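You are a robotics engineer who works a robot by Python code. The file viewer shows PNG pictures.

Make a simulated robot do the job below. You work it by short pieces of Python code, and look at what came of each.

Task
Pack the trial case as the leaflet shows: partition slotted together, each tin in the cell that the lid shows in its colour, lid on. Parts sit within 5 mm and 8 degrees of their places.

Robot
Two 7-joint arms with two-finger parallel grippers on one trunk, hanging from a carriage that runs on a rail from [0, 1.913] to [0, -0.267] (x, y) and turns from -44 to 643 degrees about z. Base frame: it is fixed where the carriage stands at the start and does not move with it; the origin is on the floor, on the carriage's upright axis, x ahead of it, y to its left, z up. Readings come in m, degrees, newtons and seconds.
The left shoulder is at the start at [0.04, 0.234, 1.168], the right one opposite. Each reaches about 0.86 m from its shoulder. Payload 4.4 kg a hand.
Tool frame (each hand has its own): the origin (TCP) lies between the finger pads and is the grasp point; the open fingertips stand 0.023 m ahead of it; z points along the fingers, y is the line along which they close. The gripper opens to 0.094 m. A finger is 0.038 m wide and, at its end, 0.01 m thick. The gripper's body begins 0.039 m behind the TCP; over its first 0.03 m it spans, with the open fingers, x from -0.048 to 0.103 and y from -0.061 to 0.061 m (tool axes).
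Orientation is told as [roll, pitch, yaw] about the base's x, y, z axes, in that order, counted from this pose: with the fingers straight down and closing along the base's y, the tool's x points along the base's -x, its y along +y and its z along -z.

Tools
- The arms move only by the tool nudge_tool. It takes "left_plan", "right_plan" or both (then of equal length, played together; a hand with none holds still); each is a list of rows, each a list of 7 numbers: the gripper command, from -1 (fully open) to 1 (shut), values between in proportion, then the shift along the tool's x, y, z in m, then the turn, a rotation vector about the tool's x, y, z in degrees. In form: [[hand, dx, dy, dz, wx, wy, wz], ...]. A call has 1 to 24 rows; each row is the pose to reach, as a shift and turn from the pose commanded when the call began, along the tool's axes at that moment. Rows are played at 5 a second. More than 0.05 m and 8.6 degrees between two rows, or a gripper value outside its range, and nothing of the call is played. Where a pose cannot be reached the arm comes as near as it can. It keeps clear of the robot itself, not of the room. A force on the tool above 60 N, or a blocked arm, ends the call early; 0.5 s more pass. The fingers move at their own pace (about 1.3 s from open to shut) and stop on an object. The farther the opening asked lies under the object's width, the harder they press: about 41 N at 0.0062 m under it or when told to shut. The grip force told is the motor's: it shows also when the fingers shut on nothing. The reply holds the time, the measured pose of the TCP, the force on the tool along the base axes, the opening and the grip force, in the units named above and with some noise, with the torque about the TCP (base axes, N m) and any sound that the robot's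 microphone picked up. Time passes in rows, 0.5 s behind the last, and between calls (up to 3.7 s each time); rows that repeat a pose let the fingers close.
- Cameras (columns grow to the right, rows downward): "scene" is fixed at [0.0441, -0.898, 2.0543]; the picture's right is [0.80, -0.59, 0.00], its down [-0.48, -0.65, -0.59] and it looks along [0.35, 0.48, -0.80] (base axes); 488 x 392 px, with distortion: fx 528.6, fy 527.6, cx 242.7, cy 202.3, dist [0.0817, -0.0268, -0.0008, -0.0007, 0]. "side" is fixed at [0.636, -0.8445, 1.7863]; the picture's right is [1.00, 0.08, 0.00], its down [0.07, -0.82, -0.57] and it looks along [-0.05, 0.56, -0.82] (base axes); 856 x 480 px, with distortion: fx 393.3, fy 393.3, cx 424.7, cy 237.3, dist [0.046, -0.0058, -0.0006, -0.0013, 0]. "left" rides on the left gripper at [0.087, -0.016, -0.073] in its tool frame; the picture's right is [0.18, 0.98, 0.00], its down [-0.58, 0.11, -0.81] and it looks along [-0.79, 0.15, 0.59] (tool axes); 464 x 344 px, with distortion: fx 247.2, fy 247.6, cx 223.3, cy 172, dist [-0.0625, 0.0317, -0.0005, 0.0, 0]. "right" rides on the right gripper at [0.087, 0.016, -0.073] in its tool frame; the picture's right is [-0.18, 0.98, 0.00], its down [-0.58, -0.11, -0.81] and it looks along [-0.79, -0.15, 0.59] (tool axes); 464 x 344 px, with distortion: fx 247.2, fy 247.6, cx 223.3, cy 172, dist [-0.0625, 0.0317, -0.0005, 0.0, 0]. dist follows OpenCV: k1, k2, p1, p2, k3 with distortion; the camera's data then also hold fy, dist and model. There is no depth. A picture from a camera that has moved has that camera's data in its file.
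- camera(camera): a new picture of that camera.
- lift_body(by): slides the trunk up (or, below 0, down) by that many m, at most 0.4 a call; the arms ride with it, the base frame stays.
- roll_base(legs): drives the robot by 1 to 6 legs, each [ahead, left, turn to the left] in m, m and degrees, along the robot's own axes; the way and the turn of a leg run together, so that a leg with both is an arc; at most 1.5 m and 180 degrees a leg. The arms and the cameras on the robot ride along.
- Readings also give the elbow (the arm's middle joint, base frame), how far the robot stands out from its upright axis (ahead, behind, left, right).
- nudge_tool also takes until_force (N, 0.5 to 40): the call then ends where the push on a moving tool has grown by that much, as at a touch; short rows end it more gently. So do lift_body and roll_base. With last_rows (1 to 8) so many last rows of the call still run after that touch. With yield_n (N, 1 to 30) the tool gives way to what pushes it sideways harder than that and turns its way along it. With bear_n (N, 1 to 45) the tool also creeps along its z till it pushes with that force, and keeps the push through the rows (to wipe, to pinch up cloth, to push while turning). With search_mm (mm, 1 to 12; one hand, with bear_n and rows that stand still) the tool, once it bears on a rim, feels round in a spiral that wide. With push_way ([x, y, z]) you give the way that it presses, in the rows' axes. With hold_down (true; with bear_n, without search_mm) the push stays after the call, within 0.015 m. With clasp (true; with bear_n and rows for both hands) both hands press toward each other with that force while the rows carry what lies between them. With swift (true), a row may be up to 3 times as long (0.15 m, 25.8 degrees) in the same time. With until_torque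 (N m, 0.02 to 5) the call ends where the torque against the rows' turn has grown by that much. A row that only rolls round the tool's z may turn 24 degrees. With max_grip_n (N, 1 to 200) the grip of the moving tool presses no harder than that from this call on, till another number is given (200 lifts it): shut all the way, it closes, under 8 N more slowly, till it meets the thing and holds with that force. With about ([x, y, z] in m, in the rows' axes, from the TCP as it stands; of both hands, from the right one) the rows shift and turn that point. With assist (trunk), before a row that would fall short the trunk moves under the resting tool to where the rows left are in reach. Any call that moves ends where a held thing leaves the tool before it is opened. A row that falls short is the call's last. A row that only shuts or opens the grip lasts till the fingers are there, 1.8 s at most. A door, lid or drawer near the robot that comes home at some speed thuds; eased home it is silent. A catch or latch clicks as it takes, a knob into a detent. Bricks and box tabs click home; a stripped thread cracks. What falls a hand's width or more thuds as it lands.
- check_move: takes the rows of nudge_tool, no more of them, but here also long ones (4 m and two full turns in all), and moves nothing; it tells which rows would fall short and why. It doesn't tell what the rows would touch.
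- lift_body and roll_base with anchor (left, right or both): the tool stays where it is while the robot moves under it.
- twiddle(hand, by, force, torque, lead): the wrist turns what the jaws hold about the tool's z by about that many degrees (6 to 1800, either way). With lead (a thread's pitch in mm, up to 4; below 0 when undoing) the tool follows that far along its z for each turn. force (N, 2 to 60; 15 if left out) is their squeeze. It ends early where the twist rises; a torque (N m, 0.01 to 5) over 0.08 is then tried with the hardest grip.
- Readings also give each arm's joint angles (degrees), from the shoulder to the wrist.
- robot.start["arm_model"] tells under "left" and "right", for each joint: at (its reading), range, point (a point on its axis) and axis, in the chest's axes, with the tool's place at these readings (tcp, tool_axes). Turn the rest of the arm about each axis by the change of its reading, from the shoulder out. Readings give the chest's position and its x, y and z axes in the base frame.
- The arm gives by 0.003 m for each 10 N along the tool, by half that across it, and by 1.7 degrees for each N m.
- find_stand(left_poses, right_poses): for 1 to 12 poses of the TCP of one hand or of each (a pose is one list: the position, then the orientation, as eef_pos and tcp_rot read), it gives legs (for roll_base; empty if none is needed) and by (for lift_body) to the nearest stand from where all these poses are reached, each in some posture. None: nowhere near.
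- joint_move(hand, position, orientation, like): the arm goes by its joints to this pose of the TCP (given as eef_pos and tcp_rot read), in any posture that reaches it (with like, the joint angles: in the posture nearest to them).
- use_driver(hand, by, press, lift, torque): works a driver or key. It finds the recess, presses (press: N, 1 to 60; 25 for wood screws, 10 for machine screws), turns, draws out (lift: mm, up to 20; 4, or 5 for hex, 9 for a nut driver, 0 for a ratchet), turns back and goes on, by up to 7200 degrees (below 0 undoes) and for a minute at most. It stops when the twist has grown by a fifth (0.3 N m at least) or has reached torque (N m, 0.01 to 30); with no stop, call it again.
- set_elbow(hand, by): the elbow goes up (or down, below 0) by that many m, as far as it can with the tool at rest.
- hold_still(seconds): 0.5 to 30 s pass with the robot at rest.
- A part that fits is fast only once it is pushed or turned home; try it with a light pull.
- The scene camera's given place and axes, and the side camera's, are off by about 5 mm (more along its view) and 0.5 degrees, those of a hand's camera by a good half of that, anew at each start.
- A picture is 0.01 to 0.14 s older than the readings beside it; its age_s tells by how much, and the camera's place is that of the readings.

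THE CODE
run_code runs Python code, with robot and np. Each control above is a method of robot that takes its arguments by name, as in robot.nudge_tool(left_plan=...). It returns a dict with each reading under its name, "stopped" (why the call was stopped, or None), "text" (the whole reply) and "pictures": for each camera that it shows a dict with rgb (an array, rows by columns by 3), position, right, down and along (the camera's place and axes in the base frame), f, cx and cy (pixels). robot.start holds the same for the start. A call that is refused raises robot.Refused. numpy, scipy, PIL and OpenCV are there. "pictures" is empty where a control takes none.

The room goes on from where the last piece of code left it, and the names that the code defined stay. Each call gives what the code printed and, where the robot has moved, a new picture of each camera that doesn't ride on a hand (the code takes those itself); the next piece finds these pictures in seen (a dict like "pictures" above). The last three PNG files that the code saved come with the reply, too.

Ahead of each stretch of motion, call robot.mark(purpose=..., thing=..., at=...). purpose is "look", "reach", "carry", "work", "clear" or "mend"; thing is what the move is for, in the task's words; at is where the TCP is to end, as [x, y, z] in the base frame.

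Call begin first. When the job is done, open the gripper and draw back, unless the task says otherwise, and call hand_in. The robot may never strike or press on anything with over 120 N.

Request:
begin()

```text
The code runs in /workdir/runs/start0.
time_s: 0.0
left_eef_pos: [0.596, -0.0107, 1.1988]
left_tcp_rot: [-0.1, 0.0, 0.2]
left_wrist_force: [0.5, 0.2, -0.7]
left_torque: [-0.02, -0.01, 0.0]
left_grip_width: 0.0941
left_grasp_force: 0.0
left_joint angles: [100.5, 3.8, -72.5, 59.8, 90.2, -110.9, 57.8]
left_elbow: [0.408, 0.2283, 1.2453]
right_eef_pos: [0.3521, -0.3799, 1.2025]
right_tcp_rot: [-0.1, 0.1, 0.0]
right_wrist_force: [0.2, 0.8, -0.3]
right_torque: [0.02, 0.04, 0.01]
right_grip_width: 0.0939
right_grasp_force: 0.1
right_joint angles: [108.9, 75.8, -74.8, 121.9, -66.6, 115.2, -127.9]
right_elbow: [0.1528, -0.5915, 1.2124]
trunk travel left (down, up): [-0.625, 0.145]
robot x, y, heading: [0.0019, -0.0007, -0.1]
stands out: [0.65, 0.094, 0.31, 0.664]
chest position: [-0.0001, 0.0005, 1.1681]
chest axes: [[1.0, 0.0, 0.0], [0.0, 1.0, 0.0], [0.0, 0.0, 1.0]]
at 0 s; pictures: scene, side
```

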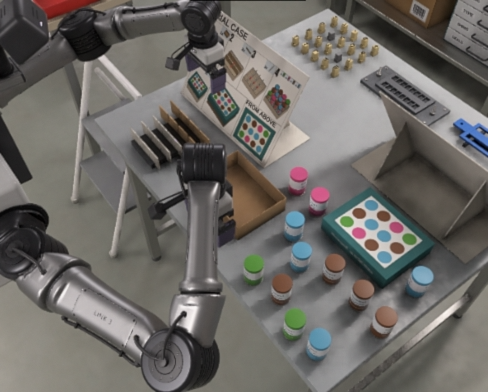

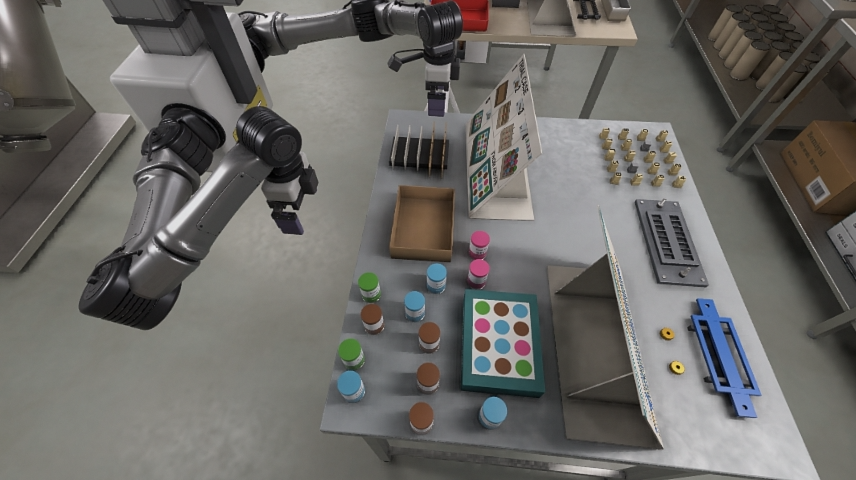

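```python
from PIL import Image
import cv2, json
print(robot.start.keys())
print(robot.start['arm_model'])
P={}
for c in ['scene','side','left','right']:
    r=robot.camera(camera=c)
    P[c]=r['pictures'][c]
    print(c,{k:v for k,v in P[c].items() if k!='rgb'})
def save(img,name,s=1,crop=None):
    if isinstance(img,dict): img=img['rgb']
    if crop is not None: img=img[crop[1]:crop[3],crop[0]:crop[2]]
    im=cv2.resize(np.ascontiguousarray(img),None,fx=s,fy=s,interpolation=cv2.INTER_CUBIC)
    Image.fromarray(im).save(name)
save(P['left'],'l.png',2.5);save(P['right'],'r.png',2);save(P['scene'],'sc.png',5,(110,0,330,240))
```

```text
dict_keys(['stopped', 'text', 'time_s', 'left_eef_pos', 'left_tcp_rot', 'left_wrist_force', 'left_torque', 'left_grip_width', 'left_grasp_force', 'left_joint angles', 'left_elbow', 'right_eef_pos', 'right_tcp_rot', 'right_wrist_force', 'right_torque', 'right_grip_width', 'right_grasp_force', 'right_joint angles', 'right_elbow', 'trunk travel left (down, up)', 'robot x, y, heading', 'stands out', 'chest position', 'chest axes', 'pictures', 'arm_model'])
{'left': {'at': [100.52, 3.78, -72.54, 59.81, 90.22, -110.89, 57.75], 'range': [[-66.0, 170.0], [-23.0, 147.0], [-147.0, 147.0], [2.0, 144.0], [-164.0, 164.0], [-115.0, 115.0], [-172.0, 172.0]], 'point': [[0.04, 0.1614, 0.0], [0.04, 0.2344, 0.0], [0.1502, 0.2418, 0.0205], [0.4076, 0.2293, 0.0779], [0.486, 0.1638, 0.1151], [0.5966, -0.011, 0.194], [0.5966, -0.011, 0.139]], 'axis': [[0.0, -1.0, 0.0], [-0.1826, 0.0, 0.9832], [-0.981, -0.0659, -0.1822], [0.1937, -0.2994, -0.9343], [-0.4994, 0.7896, -0.3566], [-0.8452, -0.5345, 0.0003], [0.0002, 0.0002, 1.0]], 'slides': [False, False, False, False, False, False, False], 'tcp': [0.5966, -0.011, 0.032], 'tool_axes': [[-1.0, -0.0011, 0.0002], [-0.0011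, 1.0, -0.0002], [-0.0002, -0.0002, -1.0]]}, 'right': {'at': [108.88, 75.76, -74.78, 121.92, -66.61, 115.16, -127.88], 'range': [[-66.0, 170.0], [-23.0, 147.0], [-147.0, 147.0], [2.0, 144.0], [-164.0, 164.0], [-115.0, 115.0], [-172.0, 172.0]], 'point': [[0.04, -0.1614, 0.0], [0.04, -0.2343, 0.0], [0.0661, -0.3432, 0.009], [0.1522, -0.5899, 0.0471], [0.2295, -0.5374, 0.1026], [0.3526, -0.3794, 0.1968], [0.3526, -0.3793, 0.1418]], 'axis': [[0.0, -1.0, 0.0], [0.3236, 0.0, -0.9462], [0.2327, -0.9693, 0.0796], [-0.553, -0.0646, 0.8307], [0.556, 0.7139, 0.4257], [-0.789, 0.6144, 0.0004], [0.0, 0.0006, -1.0]], 'slides': [False, False, False, False, False, False, False], 'tcp': [0.3526, -0.3793, 0.0348], 'tool_axes': [[-1.0, 0.0005, 0.0], [0.0005, 1.0, 0.0006], [0.0, 0.0006, -1.0]]}}
scene {'position': array([ 0.0441, -0.898 ,  2.0543]), 'right': array([ 0.8047, -0.5937,  0.    ]), 'down': array([-0.4773, -0.6469, -0.5948]), 'along': array([ 0.3531,  0.4786, -0.8039]), 'f': 528.6, 'cx': 242.7, 'cy': 202.3, 'fy': 527.6, 'dist': array([ 0.0817, -0.0268, -0.0008, -0.0007,  0.    ]), 'model': 'radial', 'age_s': 0.088}
side {'position': array([ 0.636 , -0.8445,  1.7863]), 'right': array([0.9965, 0.0832, 0.    ]), 'down': array([ 0.0685, -0.8215, -0.5661]), 'along': array([-0.0471,  0.5641, -0.8243]), 'f': 393.3, 'cx': 424.7, 'cy': 237.3, 'fy': 393.3, 'dist': array([ 0.046 , -0.0058, -0.0006, -0.0013,  0.    ]), 'model': 'radial', 'age_s': 0.102}
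left {'position': array([ 0.5095, -0.0264,  1.2718]), 'right': array([-0.1856,  0.9826, -0.0022]), 'down': array([0.5819, 0.1116, 0.8056]), 'along': array([ 0.7917,  0.1483, -0.5925]), 'f': 247.2, 'cx': 223.3, 'cy': 172.0, 'fy': 247.6, 'dist': array([-0.0625,  0.0317, -0.0005,  0.    ,  0.    ]), 'model': 'radial', 'age_s': 0.085}
right {'position': array([ 0.2646, -0.3643,  1.2761]), 'right': array([1.873e-01, 9.823e-01, 7.000e-04]), 'down': array([ 0.5803, -0.1113,  0.8067]), 'along': array([ 0.7925, -0.1507, -0.5909]), 'f': 247.2, 'cx': 223.3, 'cy': 172.0, 'fy': 247.6, 'dist': array([-0.0625,  0.0317, -0.0005,  0.    ,  0.    ]), 'model': 'radial', 'age_s': 0.081}
at 0 s; pictures: l.png, r.png, sc.png
```

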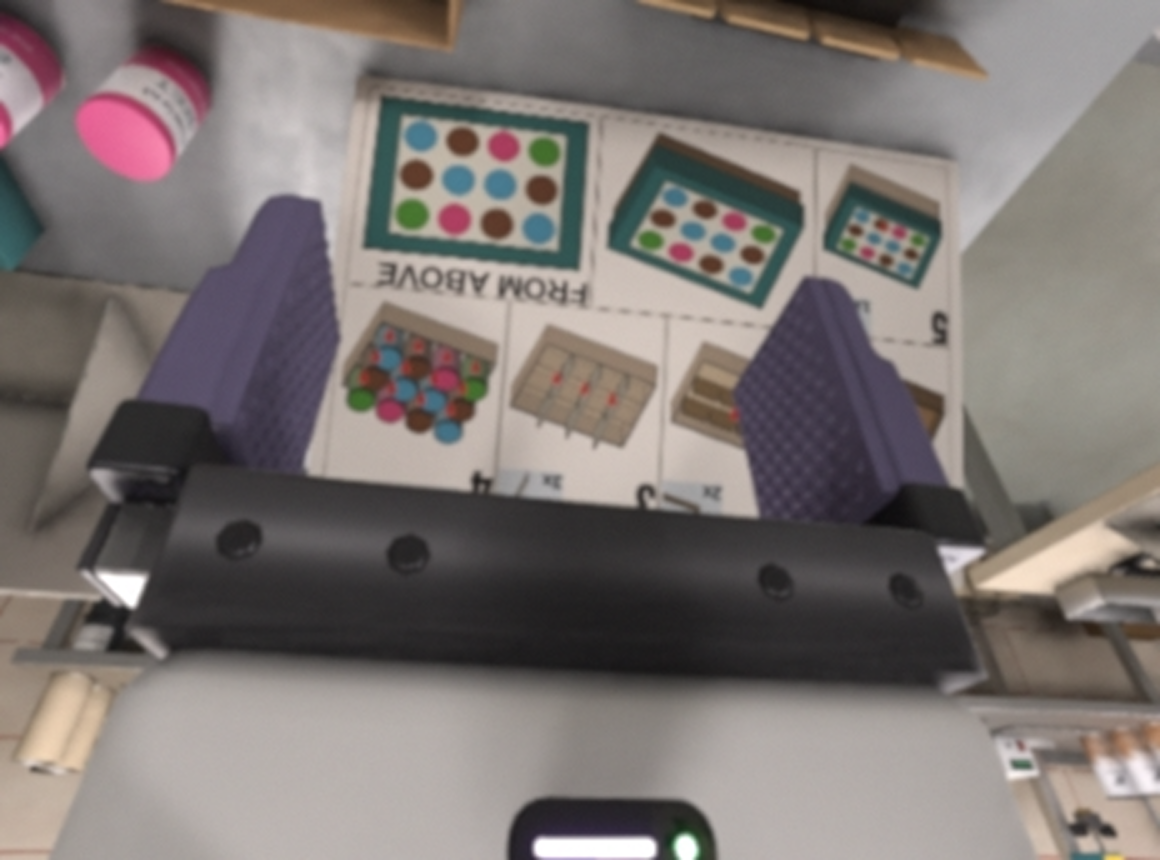

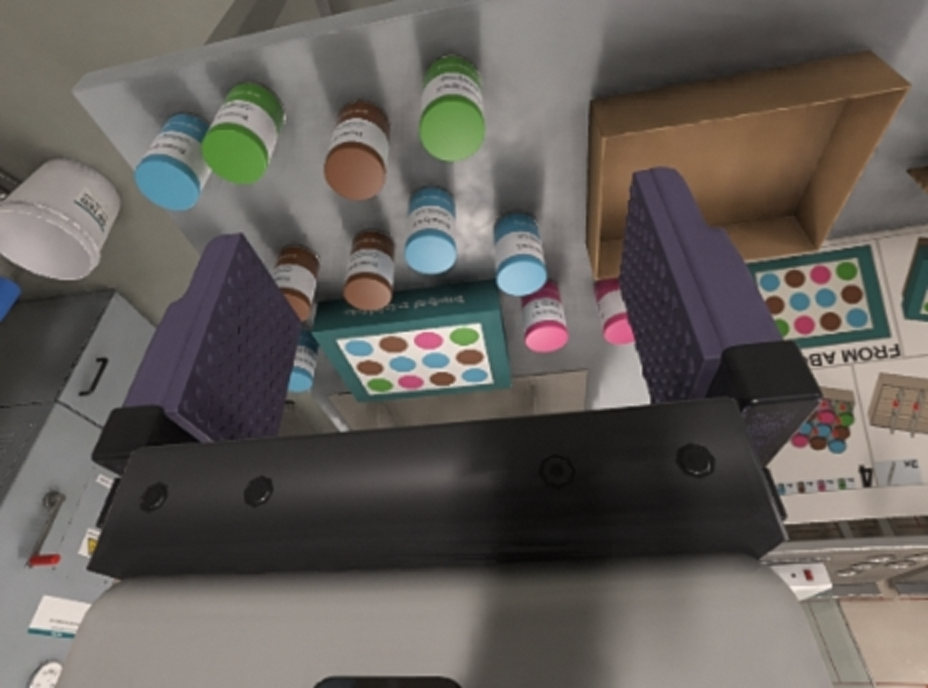

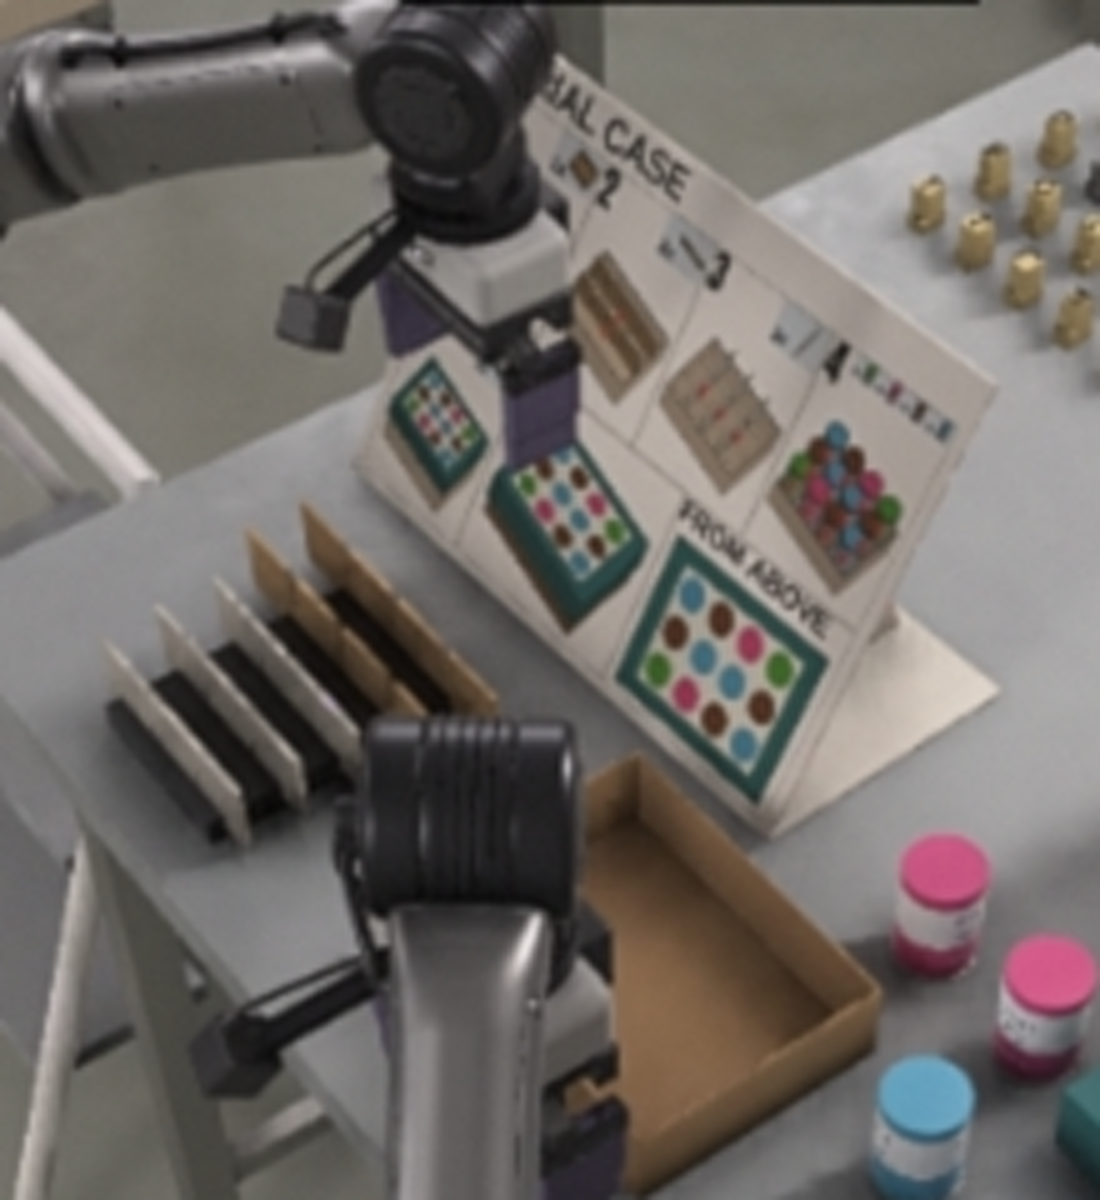

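```python
def avg(c,n=8):
    ims=[];p=None
    for i in range(n):
        p=robot.camera(camera=c)['pictures'][c]; ims.append(p['rgb'].astype(np.float32))
    p=dict(p); p['rgb']=np.clip(np.mean(ims,0)+.5,0,255).astype(np.uint8); return p
A0={c:avg(c) for c in ['scene','side','left','right']}
save(A0['side'],'s1.png',7,(370,110,510,275))
save(A0['side'],'s2.png',5,(320,220,560,445))
save(np.rot90(A0['left']['rgb'],2),'l.png',4,(50,120,380,344))
print(robot.hold_still.__doc__)
```

```text
None
at 0 s; pictures: s1.png, s2.png, l.png
```

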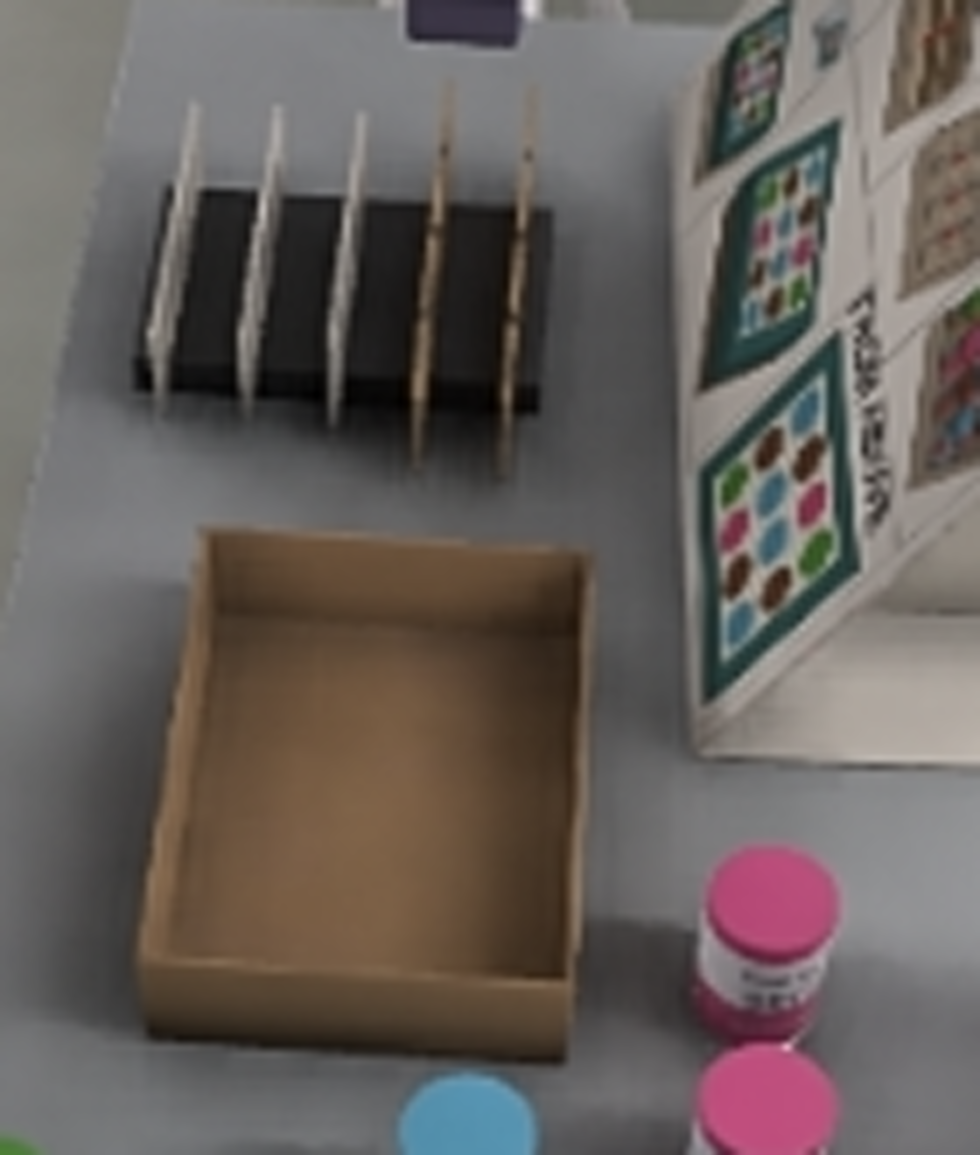

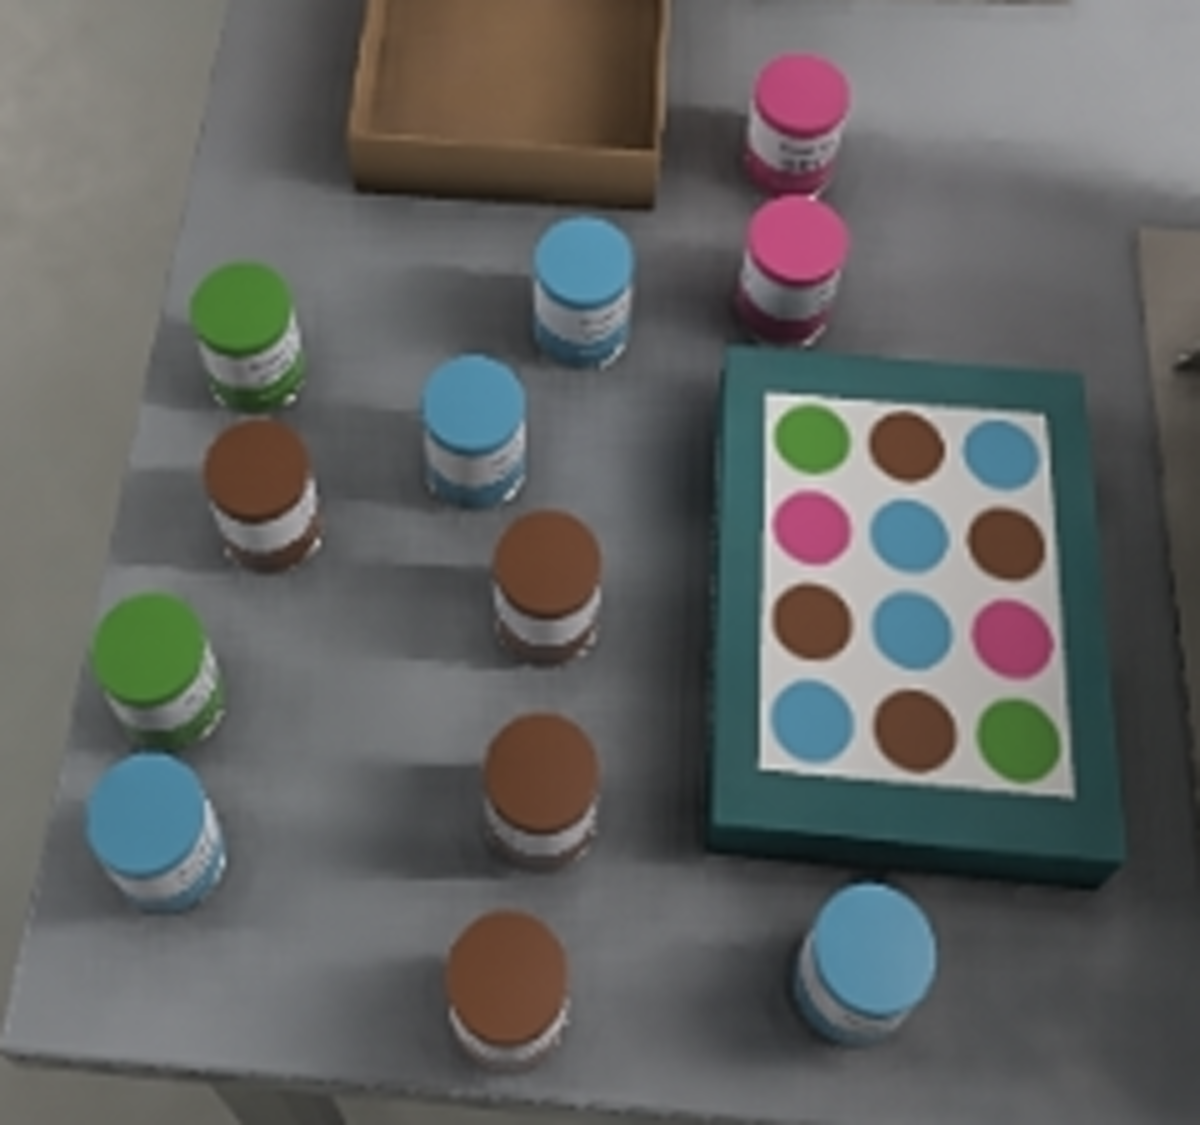

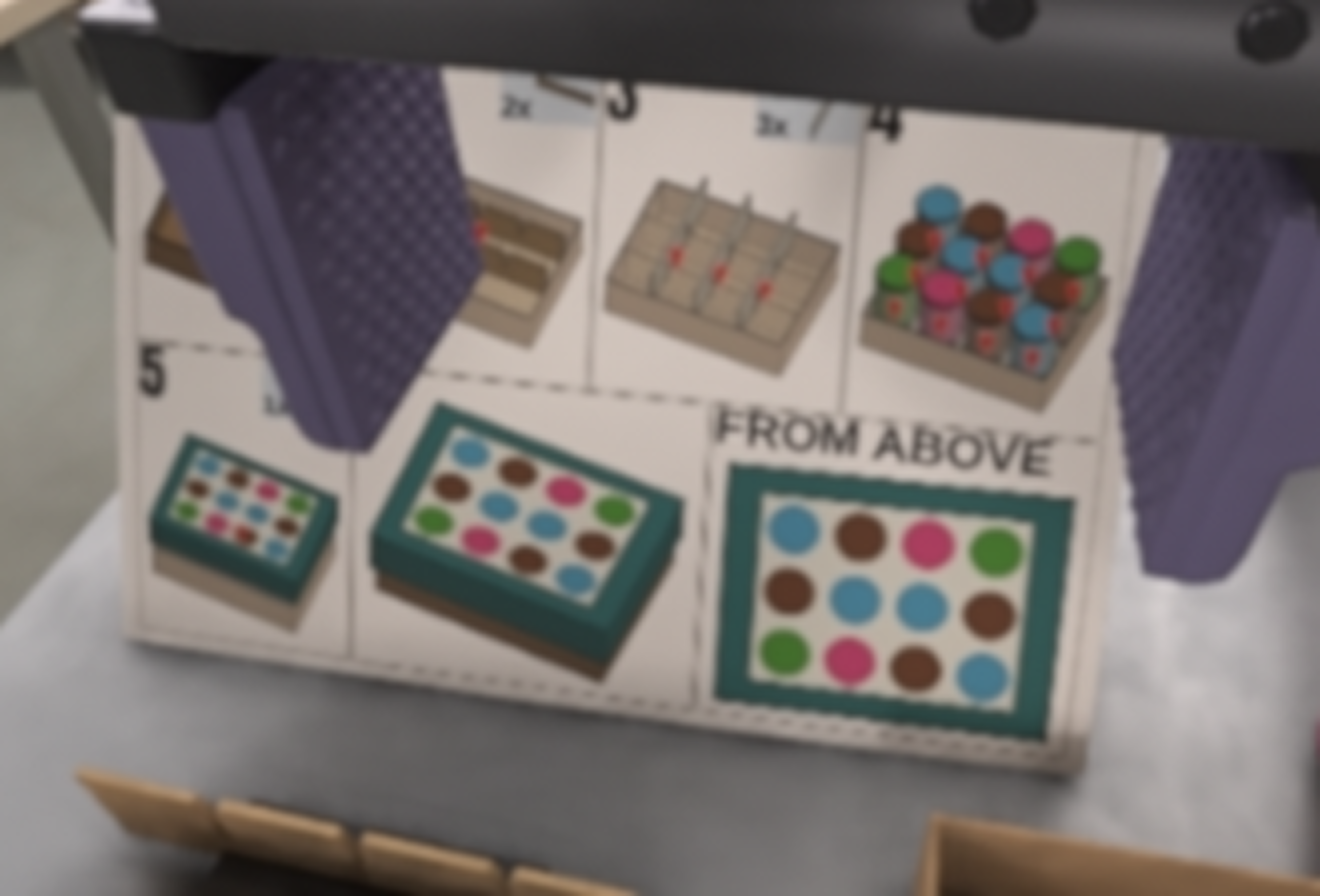

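```python
from scipy.spatial.transform import Rotation as Rot
from scipy.optimize import least_squares
def camR(p):
    M=np.array([p['right'],p['down'],p['along']],float)
    u,s,vt=np.linalg.svd(M); return u@vt
def K(p): return np.array([[p['f'],0,p['cx']],[0,p.get('fy',p['f']),p['cy']],[0,0,1.]])
def proj(p,X):
    X=np.atleast_2d(np.array(X,float)); Y=(X-p['position'])@camR(p).T
    x=Y[:,0]/Y[:,2];y=Y[:,1]/Y[:,2];k1,k2,p1,p2,k3=p['dist'];r2=x*x+y*y
    f=1+k1*r2+k2*r2**2+k3*r2**3
    xd=x*f+2*p1*x*y+p2*(r2+2*x*x); yd=y*f+p1*(r2+2*y*y)+2*p2*x*y
    return np.c_[p['f']*xd+p['cx'],p['fy']*yd+p['cy']]
def ray(p,uv):
    uv=np.array(uv,float).reshape(-1,1,2)
    n=cv2.undistortPointsIter(uv,K(p),np.array(p['dist'],float),None,None,(3,50,1e-9)).reshape(-1,2)
    d=np.c_[n,np.ones(len(n))]@camR(p); return d/np.linalg.norm(d,axis=1)[:,None]
def onz(p,uv,z):
    d=ray(p,uv); t=(z-p['position'][2])/d[:,2]; return p['position']+d*t[:,None]
def tri(obs):
    A=np.zeros((3,3));b=np.zeros(3)
    for p,uv in obs:
        d=ray(p,uv)[0];M=np.eye(3)-np.outer(d,d);A+=M;b+=M@p['position']
    X=np.linalg.solve(A,b); return X,[np.round(proj(p,X)[0]-uv,1) for p,uv in obs]
def unz(uv,s,crop): return (np.array(uv,float)+.5)/s-.5+np.array(crop[:2])
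np.set_printoptions(precision=4,suppress=True,linewidth=160)
save(A0['scene'],'a.png',5,(220,150,450,375))
save(A0['right'],'b.png',4,(50,10,330,215))
save(A0['right'],'c.png',5,(280,10,464,255))
```

```text
at 0 s; pictures: a.png, b.png, c.png
```

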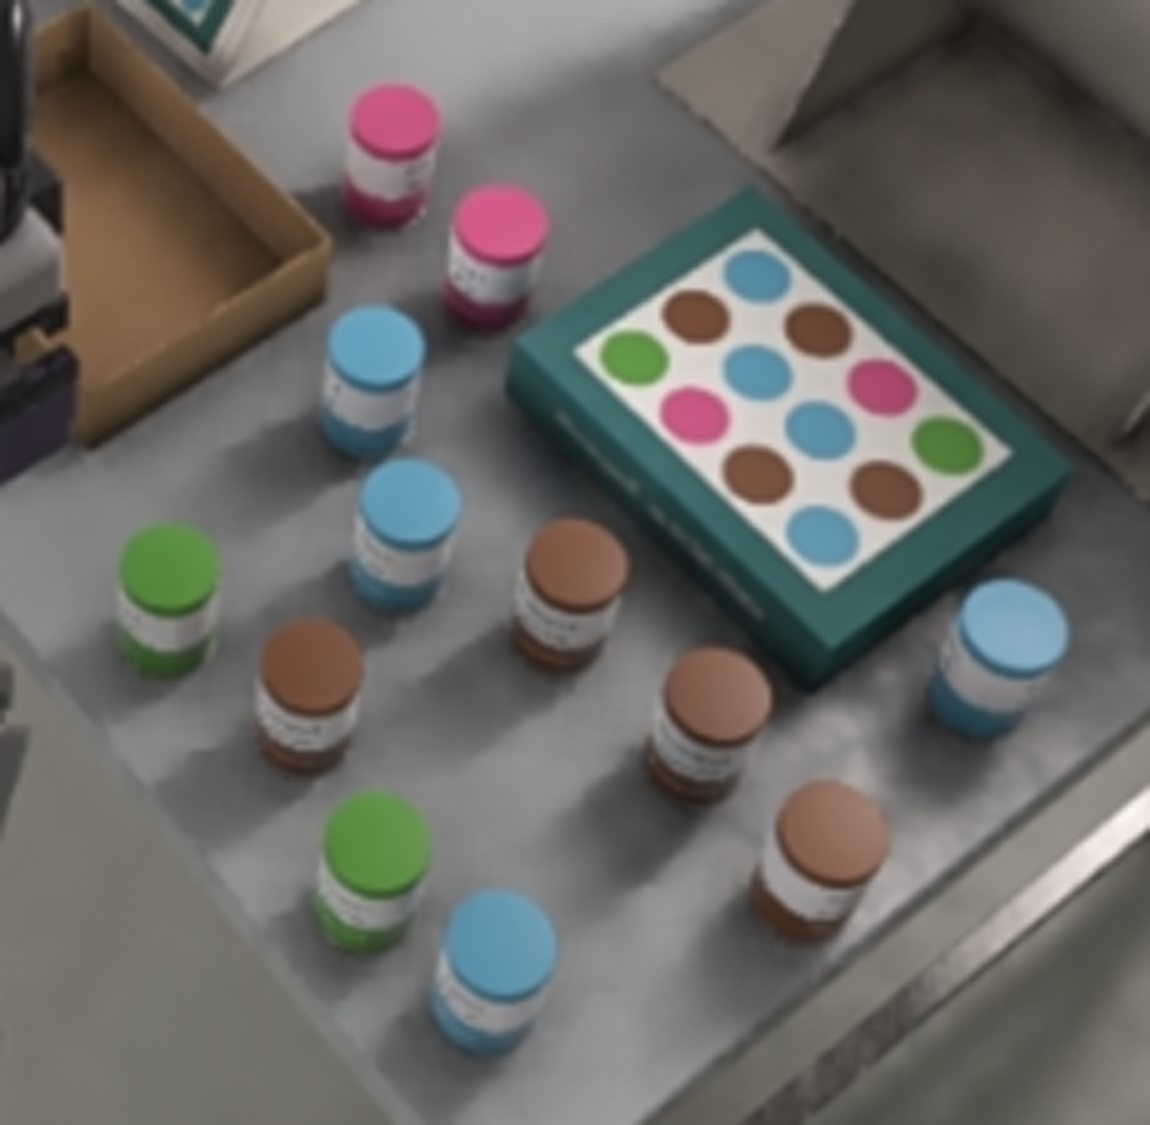

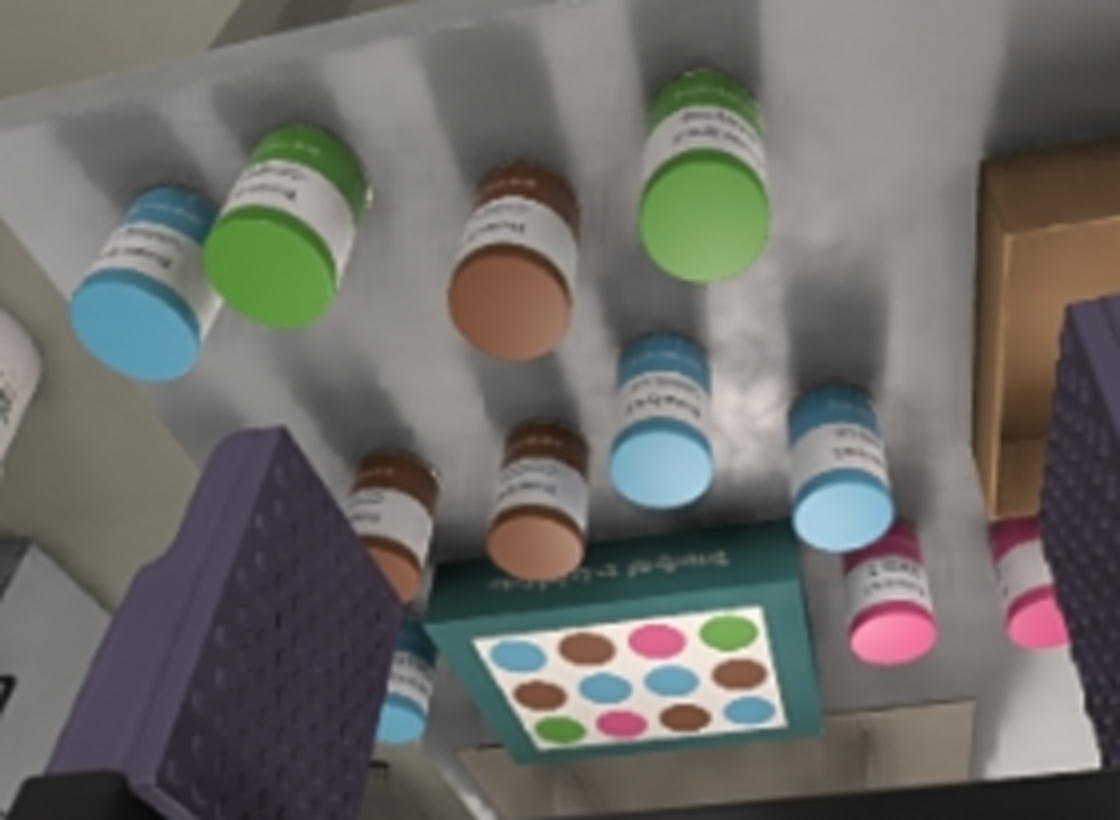

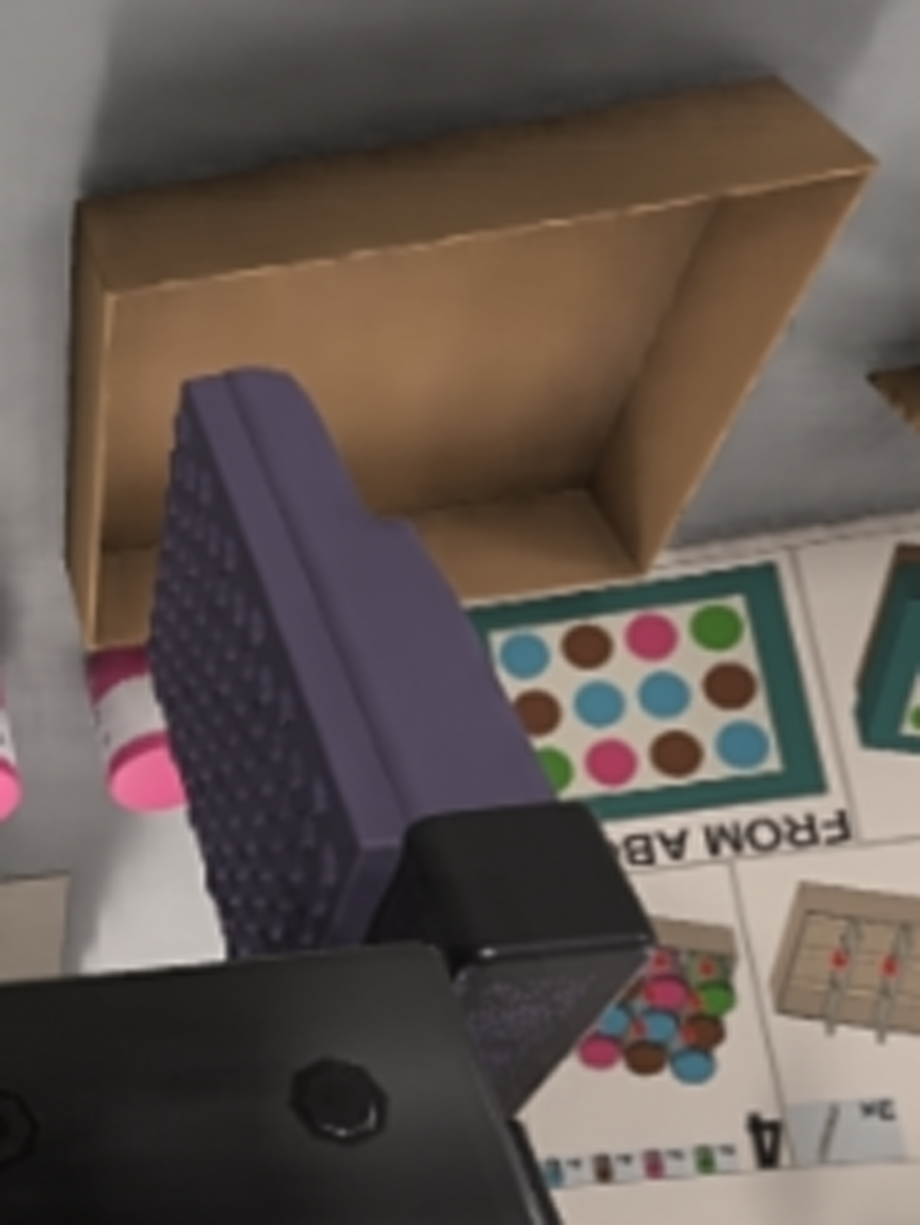

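```python
def refine(img,uv,rad,thr=None):
    # colour blob centroid
    im=img.astype(np.float32); s=6
    x0,y0=int(round(uv[0]))-rad-2,int(round(uv[1]))-rad-2
    sub=cv2.resize(im[y0:y0+2*rad+5,x0:x0+2*rad+5],None,fx=s,fy=s,interpolation=cv2.INTER_CUBIC)
    c=((np.array(uv)-[x0,y0]+.5)*s-.5).round().astype(int)
    col=sub[c[1]-3:c[1]+4,c[0]-3:c[0]+4].mean((0,1))
    g=sub.mean(2); white=np.median(sub[g>np.percentile(g,90)],0)
    t=((sub-col)@(white-col))/np.sum((white-col)**2)
    m=(t<.5).astype(np.uint8)
    n,lab,st,ce=cv2.connectedComponentsWithStats(m,connectivity=4)
    out=(ce[lab[c[1],c[0]]]+.5)/s-.5+[x0,y0]
    return out if np.linalg.norm(out-uv)<.6 else np.array(uv)
OBS={}
def add(name,cam,uv): OBS.setdefault(name,{})[cam]=np.array(uv,float)
lid={'side':([(812,438),(906,446),(1001,454),(812,527),(909,536),(1006,543),(812,621),(912,630),(1012,639),(812,720),(914,730),(1018,740)],5,(320,220)),
'scene':([(634,357),(696,316),(757,275),(694,415),(757,372),(818,330),(757,474),(820,430),(882,386),(822,535),(886,490),(947,445)],5,(220,150)),
'right':([(728,632),(739,674),(749,710),(656,641),(671,680),(685,717),(587,649),(604,688),(621,723),(517,656),(539,695),(559,730)],4,(50,10))}
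for c,(L,s,cr) in lid.items():
    for i,uv in enumerate(L): add('L%d'%i,c,refine(A0[c]['rgb'],unz(uv,s,cr),9))
lf={'left':([(793,529),(860,536),(928,544),(995,552),(789,591),(855,600),(922,607),(989,615),(784,652),(849,661),(915,668),(982,677)],4,(50,120)),
'right':([(742,744),(676,753),(611,762),None,(729,685),(664,694),(599,703),None,(716,627),(651,637),(587,646),(524,655)],5,(280,10)),
'scene':([(692,595),(721,619),(750,644),(780,669),(675,632),(704,657),(732,682),(761,707),(657,669),(685,694),(714,719),(743,745)],5,(110,0)),
'side':([(805,411),(808,458),(812,504),(815,552),(768,447),(770,494),(772,540),(775,588),(733,485),(735,529),(737,576),(739,624)],7,(370,110))}
for c,(L,s,cr) in lf.items():
    for i,uv in enumerate(L):
        if uv is None: continue
        u=unz(uv,s,cr)
        if c=='left': u=np.array([463,343])-u
        add('F%d'%i,c,refine(A0[c]['rgb'],u,7))
tn={'side':(dict(P1=(801,94),P2=(797,238),B1=(584,261),B2=(474,402),G1=(242,305),N1=(257,468),N2=(547,562),G2=(149,647),N3=(541,770),B3=(147,814),N4=(507,975),B4=(873,948)),5,(320,220)),
'scene':(dict(P1=(394,118),P2=(501,221),B1=(376,345),B2=(410,500),G1=(169,564),N1=(311,665),N2=(576,562),G2=(376,840),N3=(716,693),B3=(500,941),N4=(831,831),B4=(1013,624)),5,(220,150)),
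'right':(dict(B3=(134,330),G2=(269,273),N1=(510,307),G1=(705,222),B2=(661,470),B1=(842,516),N2=(536,545),P2=(892,638)),4,(50,10))}
for c,(D,s,cr) in tn.items():
    for k,uv in D.items(): add(k,c,unz(uv,s,cr))
add('P1','left',unz((127,137),2.5,(0,0)))
# box top corners
add('bx_pp','side',unz((592,552),7,(370,110)));add('bx_pp','scene',unz((90,6),5,(220,150)));add('bx_pp','right',unz((648,573),5,(280,10)));add('bx_pp','left',np.array([463,343])-unz((931,817),4,(50,120)))
add('bx_pm','side',unz((573,983),7,(370,110)));add('bx_pm','scene',unz((331,241),5,(220,150)));add('bx_pm','right',unz((88,650),5,(280,10)))
add('bx_mp','side',unz((202,528),7,(370,110)));add('bx_mp','right',unz((879,161),5,(280,10)))
add('bx_mm','side',unz((138,959),7,(370,110)));add('bx_mm','right',unz((104,292),5,(280,10)))
add('bb_mm','side',unz((147,1036),7,(370,110)));add('bb_mm','right',unz((77,201),5,(280,10)));add('bb_mm','scene',unz((90,447),5,(220,150)))
add('bb_pm','side',unz((566,1060),7,(370,110)));add('bb_pm','scene',unz((326,297),5,(220,150)))
for k,o in OBS.items():
    X,e=tri([(A0[c],uv) for c,uv in o.items()]); print(k,X,[list(x) for x in e])
```

```text
L0 [ 0.736  -0.4323  0.9103] [[np.float64(-1.8), np.float64(-2.0)], [np.float64(3.4), np.float64(-0.2)], [np.float64(0.3), np.float64(-1.6)]]
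L1 [ 0.7807 -0.4324  0.9104] [[np.float64(-1.9), np.float64(-2.1)], [np.float64(3.5), np.float64(-0.2)], [np.float64(0.4), np.float64(-1.5)]]
L2 [ 0.8257 -0.4323  0.91  ] [[np.float64(-2.0), np.float64(-2.1)], [np.float64(3.5), np.float64(-0.1)], [np.float64(0.4), np.float64(-1.3)]]
L3 [ 0.736  -0.4772  0.9103] [[np.float64(-1.8), np.float64(-2.2)], [np.float64(3.4), np.float64(-0.2)], [np.float64(0.2), np.float64(-1.6)]]
L4 [ 0.7809 -0.4772  0.9102] [[np.float64(-1.9), np.float64(-2.2)], [np.float64(3.5), np.float64(-0.1)], [np.float64(0.3), np.float64(-1.4)]]
L5 [ 0.8254 -0.4772  0.9106] [[np.float64(-2.1), np.float64(-2.3)], [np.float64(3.6), np.float64(-0.0)], [np.float64(0.3), np.float64(-1.3)]]
L6 [ 0.7361 -0.522   0.9102] [[np.float64(-1.7), np.float64(-2.3)], [np.float64(3.4), np.float64(-0.1)], [np.float64(0.2), np.float64(-1.5)]]
L7 [ 0.781  -0.5219  0.9103] [[np.float64(-1.9), np.float64(-2.4)], [np.float64(3.5), np.float64(-0.0)], [np.float64(0.3), np.float64(-1.3)]]
L8 [ 0.8258 -0.522   0.9099] [[np.float64(-2.1), np.float64(-2.4)], [np.float64(3.5), np.float64(0.1)], [np.float64(0.4), np.float64(-1.1)]]
L9 [ 0.7362 -0.5667  0.9101] [[np.float64(-1.7), np.float64(-2.4)], [np.float64(3.4), np.float64(0.1)], [np.float64(0.2), np.float64(-1.3)]]
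L10 [ 0.7809 -0.5668  0.9105] [[np.float64(-1.9), np.float64(-2.6)], [np.float64(3.5), np.float64(0.0)], [np.float64(0.2), np.float64(-1.3)]]
L11 [ 0.8257 -0.5668  0.9105] [[np.float64(-2.1), np.float64(-2.6)], [np.float64(3.6), np.float64(0.1)], [np.float64(0.3), np.float64(-1.1)]]
F0 [0.7411 0.002  0.9401] [[np.float64(-1.0), np.float64(-1.9)], [np.float64(2.1), np.float64(-2.9)], [np.float64(3.6), np.float64(-1.1)], [np.float64(-0.9), np.float64(-1.5)]]
F1 [ 0.7426 -0.0244  0.9399] [[np.float64(-1.1), np.float64(-1.9)], [np.float64(1.9), np.float64(-2.9)], [np.float64(3.6), np.float64(-1.0)], [np.float64(-0.8), np.float64(-1.6)]]
F2 [ 0.744  -0.0507  0.9398] [[np.float64(-1.2), np.float64(-2.0)], [np.float64(1.9), np.float64(-2.9)], [np.float64(3.7), np.float64(-1.0)], [np.float64(-0.8), np.float64(-1.6)]]
F3 [ 0.7456 -0.0735  0.9349] [[np.float64(1.4), np.float64(-3.3)], [np.float64(2.8), np.float64(-0.5)], [np.float64(-1.0), np.float64(-1.2)]]
F4 [0.7282 0.0015 0.9172] [[np.float64(-0.8), np.float64(-1.9)], [np.float64(2.0), np.float64(-2.9)], [np.float64(3.6), np.float64(-1.1)], [np.float64(-0.9), np.float64(-1.3)]]
F5 [ 0.7297 -0.0247  0.9167] [[np.float64(-0.9), np.float64(-1.9)], [np.float64(1.8), np.float64(-2.9)], [np.float64(3.7), np.float64(-1.1)], [np.float64(-0.9), np.float64(-1.4)]]
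F6 [ 0.731  -0.0512  0.9167] [[np.float64(-1.0), np.float64(-2.1)], [np.float64(1.8), np.float64(-2.9)], [np.float64(3.7), np.float64(-1.0)], [np.float64(-0.7), np.float64(-1.6)]]
F7 [ 0.7322 -0.0741  0.9117] [[np.float64(1.5), np.float64(-3.5)], [np.float64(2.9), np.float64(-0.5)], [np.float64(-0.9), np.float64(-1.2)]]
F8 [0.7151 0.0011 0.8943] [[np.float64(-0.5), np.float64(-2.0)], [np.float64(2.1), np.float64(-2.9)], [np.float64(3.7), np.float64(-1.1)], [np.float64(-0.8), np.float64(-1.2)]]
F9 [ 0.7168 -0.0251  0.8936] [[np.float64(-0.7), np.float64(-1.9)], [np.float64(1.9), np.float64(-3.0)], [np.float64(3.8), np.float64(-1.1)], [np.float64(-0.9), np.float64(-1.3)]]
F10 [ 0.7183 -0.0515  0.8933] [[np.float64(-0.8), np.float64(-2.0)], [np.float64(1.8), np.float64(-2.9)], [np.float64(3.7), np.float64(-1.0)], [np.float64(-0.8), np.float64(-1.4)]]
F11 [ 0.7197 -0.0779  0.893 ] [[np.float64(-1.0), np.float64(-2.2)], [np.float64(1.7), np.float64(-2.9)], [np.float64(3.7), np.float64(-1.1)], [np.float64(-0.7), np.float64(-1.4)]]
P1 [ 0.7307 -0.2403  0.9238] [[np.float64(-0.8), np.float64(-1.7)], [np.float64(2.8), np.float64(-0.0)], [np.float64(0.8), np.float64(-3.3)]]
P2 [ 0.7253 -0.336   0.9353] [[np.float64(-1.8), np.float64(-1.9)], [np.float64(3.5), np.float64(-0.2)], [np.float64(0.6), np.float64(-1.8)]]
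B1 [ 0.6208 -0.3575  0.9341] [[np.float64(-1.5), np.float64(-1.8)], [np.float64(3.5), np.float64(-0.3)], [np.float64(0.5), np.float64(-2.4)]]
B2 [ 0.5742 -0.4385  0.9341] [[np.float64(-1.4), np.float64(-1.7)], [np.float64(3.4), np.float64(-0.4)], [np.float64(0.3), np.float64(-2.5)]]
G1 [ 0.4567 -0.396   0.9322] [[np.float64(-1.0), np.float64(-1.4)], [np.float64(3.2), np.float64(-0.4)], [np.float64(0.5), np.float64(-3.6)]]
N1 [ 0.4778 -0.4795  0.9321] [[np.float64(-1.0), np.float64(-1.6)], [np.float64(3.3), np.float64(-0.4)], [np.float64(-0.0), np.float64(-3.2)]]
N2 [ 0.6153 -0.5131  0.9329] [[np.float64(-1.2), np.float64(-2.1)], [np.float64(3.1), np.float64(0.0)], [np.float64(0.1), np.float64(-1.8)]]
G2 [ 0.4447 -0.5664  0.9328] [[np.float64(-0.9), np.float64(-1.9)], [np.float64(3.3), np.float64(-0.1)], [np.float64(-0.1), np.float64(-2.9)]]
N3 [ 0.6228 -0.5992  0.9146] [[np.float64(0.2), np.float64(-2.2)], [np.float64(1.2), np.float64(1.6)]]
B3 [ 0.4578 -0.6354  0.9327] [[np.float64(-0.9), np.float64(-2.3)], [np.float64(3.3), np.float64(0.1)], [np.float64(-0.3), np.float64(-2.4)]]
N4 [ 0.6153 -0.6813  0.916 ] [[np.float64(0.1), np.float64(-2.6)], [np.float64(1.5), np.float64(1.7)]]
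B4 [ 0.7645 -0.6571  0.9139] [[np.float64(-0.0), np.float64(-3.0)], [np.float64(1.7), np.float64(1.8)]]
bx_pp [ 0.6564 -0.0589  0.9102] [[np.float64(-0.5), np.float64(-1.2)], [np.float64(3.2), np.float64(-1.6)], [np.float64(0.8), np.float64(-3.3)], [np.float64(-0.7), np.float64(-3.0)]]
bx_pm [ 0.6549 -0.2811  0.9175] [[np.float64(-1.7), np.float64(-1.2)], [np.float64(3.4), np.float64(-0.9)], [np.float64(0.7), np.float64(-2.4)]]
bx_mp [ 0.4937 -0.0677  0.918 ] [[np.float64(0.1), np.float64(-0.8)], [np.float64(-1.9), np.float64(-0.3)]]
bx_mm [ 0.4961 -0.2856  0.9169] [[np.float64(0.2), np.float64(-0.4)], [np.float64(-0.7), np.float64(-0.4)]]
bb_mm [ 0.4922 -0.2812  0.8589] [[np.float64(-0.7), np.float64(-1.3)], [np.float64(0.9), np.float64(-3.3)], [np.float64(3.0), np.float64(-0.1)]]
bb_pm [ 0.6611 -0.2648  0.8344] [[np.float64(0.2), np.float64(-0.9)], [np.float64(0.4), np.float64(0.8)]]
at 0 s; pictures: none, as the robot has not moved
```

```python
def adj(p,d):
    q=dict(p); R=camR(p)
    R2=Rot.from_rotvec(d[3:]).as_matrix()@R
    q['position']=np.array(p['position'])+d[:3]@R
    q['right'],q['down'],q['along']=R2; return q
cams=['scene','side','left','right']
SIG={'scene':[.004,.004,.007]+[np.radians(.4)]*3,'side':[.004,.004,.007]+[np.radians(.4)]*3,'left':[.0025,.0025,.004]+[np.radians(.3)]*3,'right':[.0025,.0025,.004]+[np.radians(.3)]*3}
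names=list(OBS); X0=np.array([tri([(A0[c],uv) for c,uv in OBS[k].items()])[0] for k in names])
def grp(k):
    if k[0]=='L': return 'lid'
    if k[:2]=='bx': return 'bx'
    if k[:2]=='bb': return 'bb'
    if k[0] in 'PBGN': return 'tin'
def res(v):
    C={c:adj(A0[c],v[6*i:6*i+6]) for i,c in enumerate(cams)}
    X=v[24:].reshape(-1,3); r=[]
    for i,c in enumerate(cams):
        r.append(v[6*i:6*i+6]/SIG[c])
        idx=[j for j,k in enumerate(names) if c in OBS[k]]
        w=np.array([.15 if names[j][0] in 'LF' else .45 for j in idx])
        r.append(((proj(C[c],X[idx])-np.array([OBS[names[j]][c] for j in idx]))/w[:,None]).ravel())
    for g in ['lid','bx','bb','tin']:
        z=X[[j for j,k in enumerate(names) if grp(k)==g],2]; r.append((z-z.mean())/.0002)
    return np.concatenate(r)
sol=least_squares(res,np.r_[np.zeros(24),X0.ravel()],loss='soft_l1',x_scale=.001)
print(sol.cost,len(sol.fun))
DC={c:sol.x[6*i:6*i+6] for i,c in enumerate(cams)}
for c in cams: print(c,DC[c][:3]*1000,np.degrees(DC[c][3:]))
C0={c:adj(A0[c],DC[c]) for c in cams}
W=dict(zip(names,sol.x[24:].reshape(-1,3)))
for k in names: print(k,W[k],np.round(np.concatenate([proj(C0[c],W[k])[0]-uv for c,uv in OBS[k].items()]),1))
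```

```text
22.140574018711717 316
scene [ 1.5043  0.5657 -2.8874] [-0.1642 -0.4148 -0.2604]
side [ 2.6895 -1.9308  0.5762] [-0.0931  0.1089  0.0523]
left [-1.7983  0.6695 -3.8248] [0.0699 0.188  0.0361]
right [ 1.5202 -3.1666  0.2149] [ 0.0499 -0.0537  0.0908]
L0 [ 0.7415 -0.4319  0.9077] [ 0.  0. -0. -0. -0. -0.]
L1 [ 0.7865 -0.432   0.9077] [ 0.   0.  -0.  -0.   0.  -0.1]
L2 [ 0.8316 -0.4321  0.9077] [-0.   0.  -0.  -0.  -0.   0.1]
L3 [ 0.7414 -0.477   0.9077] [ 0.   0.   0.  -0.1 -0.  -0.1]
L4 [ 0.7866 -0.4771  0.9077] [ 0.  0. -0.  0. -0.  0.]
L5 [ 0.8316 -0.477   0.9077] [ 0.  -0.   0.   0.   0.  -0.1]
L6 [ 0.7414 -0.5221  0.9077] [ 0.  0. -0. -0. -0. -0.]
L7 [ 0.7866 -0.5221  0.9077] [-0. -0.  0.  0.  0. -0.]
L8 [ 0.8316 -0.5222  0.9077] [-0.   0.  -0.   0.   0.   0.2]
L9 [ 0.7414 -0.5671  0.9077] [-0.   0.  -0.   0.   0.   0.1]
L10 [ 0.7865 -0.5671  0.9077] [ 0.  -0.   0.  -0.  -0.  -0.1]
L11 [ 0.8317 -0.5672  0.9077] [-0.   0.   0.   0.   0.1  0. ]
F0 [0.7441 0.0007 0.9411] [-0.  -0.   0.  -0.  -0.  -0.   0.1 -0. ]
F1 [ 0.7453 -0.0258  0.9412] [-0.  -0.  -0.  -0.  -0.   0.   0.1 -0.2]
F2 [ 0.7467 -0.0523  0.9412] [-0.  -0.  -0.  -0.   0.   0.   0.1 -0.1]
F3 [ 0.7479 -0.0787  0.9414] [-0.   0.  -0.1  0.1  0.   0. ]
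F4 [ 0.7308 -0.0001  0.9186] [-0.   0.   0.   0.  -0.  -0.  -0.   0.1]
F5 [ 0.7321 -0.0265  0.9183] [ 0.   0.  -0.1  0.  -0.  -0.  -0.1 -0. ]
F6 [ 0.7334 -0.053   0.9184] [ 0.  -0.1 -0.   0.   0.1 -0.   0.1 -0.1]
F7 [ 0.7344 -0.0794  0.9188] [-0.  -0.  -0.   0.   0.1 -0. ]
F8 [ 0.7174 -0.0009  0.8959] [ 0.   0.   0.1  0.1  0.1  0.  -0.1  0.3]
F9 [ 0.7189 -0.0272  0.8956] [ 0.   0.1  0.1 -0.   0.1 -0.  -0.2  0.1]
F10 [ 0.7204 -0.0536  0.8954] [ 0.   0.   0.   0.   0.1  0.  -0.1  0. ]
F11 [ 0.7217 -0.08    0.8952] [ 0.  -0.  -0.1  0.   0.  -0.1 -0.1  0. ]
P1 [ 0.7321 -0.2448  0.9314] [-0.1 -0.5 -0.2  0.2 -0.2  0.4]
P2 [ 0.7316 -0.3346  0.9315] [ 0.2  0.1  0.   0.2  0.2 -0.4]
B1 [ 0.6257 -0.3566  0.9315] [ 0.1 -0.   0.1  0.1  0.1 -0.2]
B2 [ 0.5788 -0.438   0.9315] [ 0.1  0.2  0.1 -0.1  0.1 -0.3]
G1 [ 0.46   -0.3956  0.9315] [-0.   0.1  0.   0.1  0.1 -0. ]
N1 [ 0.4812 -0.4791  0.9315] [-0.1 -0.1  0.1 -0.3 -0.1 -0. ]
N2 [ 0.6195 -0.5131  0.9315] [ 0.1 -0.1 -0.2  0.1 -0.1  0.3]
G2 [ 0.4479 -0.5662  0.9315] [-0.  -0.1  0.2  0.   0.  -0.1]
N3 [ 0.6241 -0.6047  0.9315] [ 0.  -0.   0.   0.1]
B3 [ 0.4609 -0.6355  0.9315] [-0.1 -0.3  0.2  0.1 -0.1  0.1]
N4 [ 0.6168 -0.6853  0.9315] [-0.1 -0.   0.1 -0.1]
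B4 [ 0.7633 -0.6624  0.9315] [ 0.1 -0.1  0.   0.2]
bx_pp [ 0.6576 -0.061   0.9146] [-0.1 -0.3 -0.6 -0.9 -0.5  0.5 -0.  -0.1]
bx_pm [ 0.6603 -0.2799  0.9147] [ 0.   0.6  0.  -0.4  0.1 -0.3]
bx_mp [ 0.4934 -0.0624  0.9147] [ 0.1 -0.1 -0.  -0.1]
bx_mm [ 0.4956 -0.2824  0.9147] [-0.1  0.4  0.2  0. ]
bb_mm [ 0.495  -0.2814  0.8601] [-0.  -0.1  0.   0.3 -0.3  0.5]
bb_pm [ 0.6609 -0.2794  0.8601] [ 0.2  0.2 -0.2  0. ]
at 0 s; pictures: none, as the robot has not moved
```

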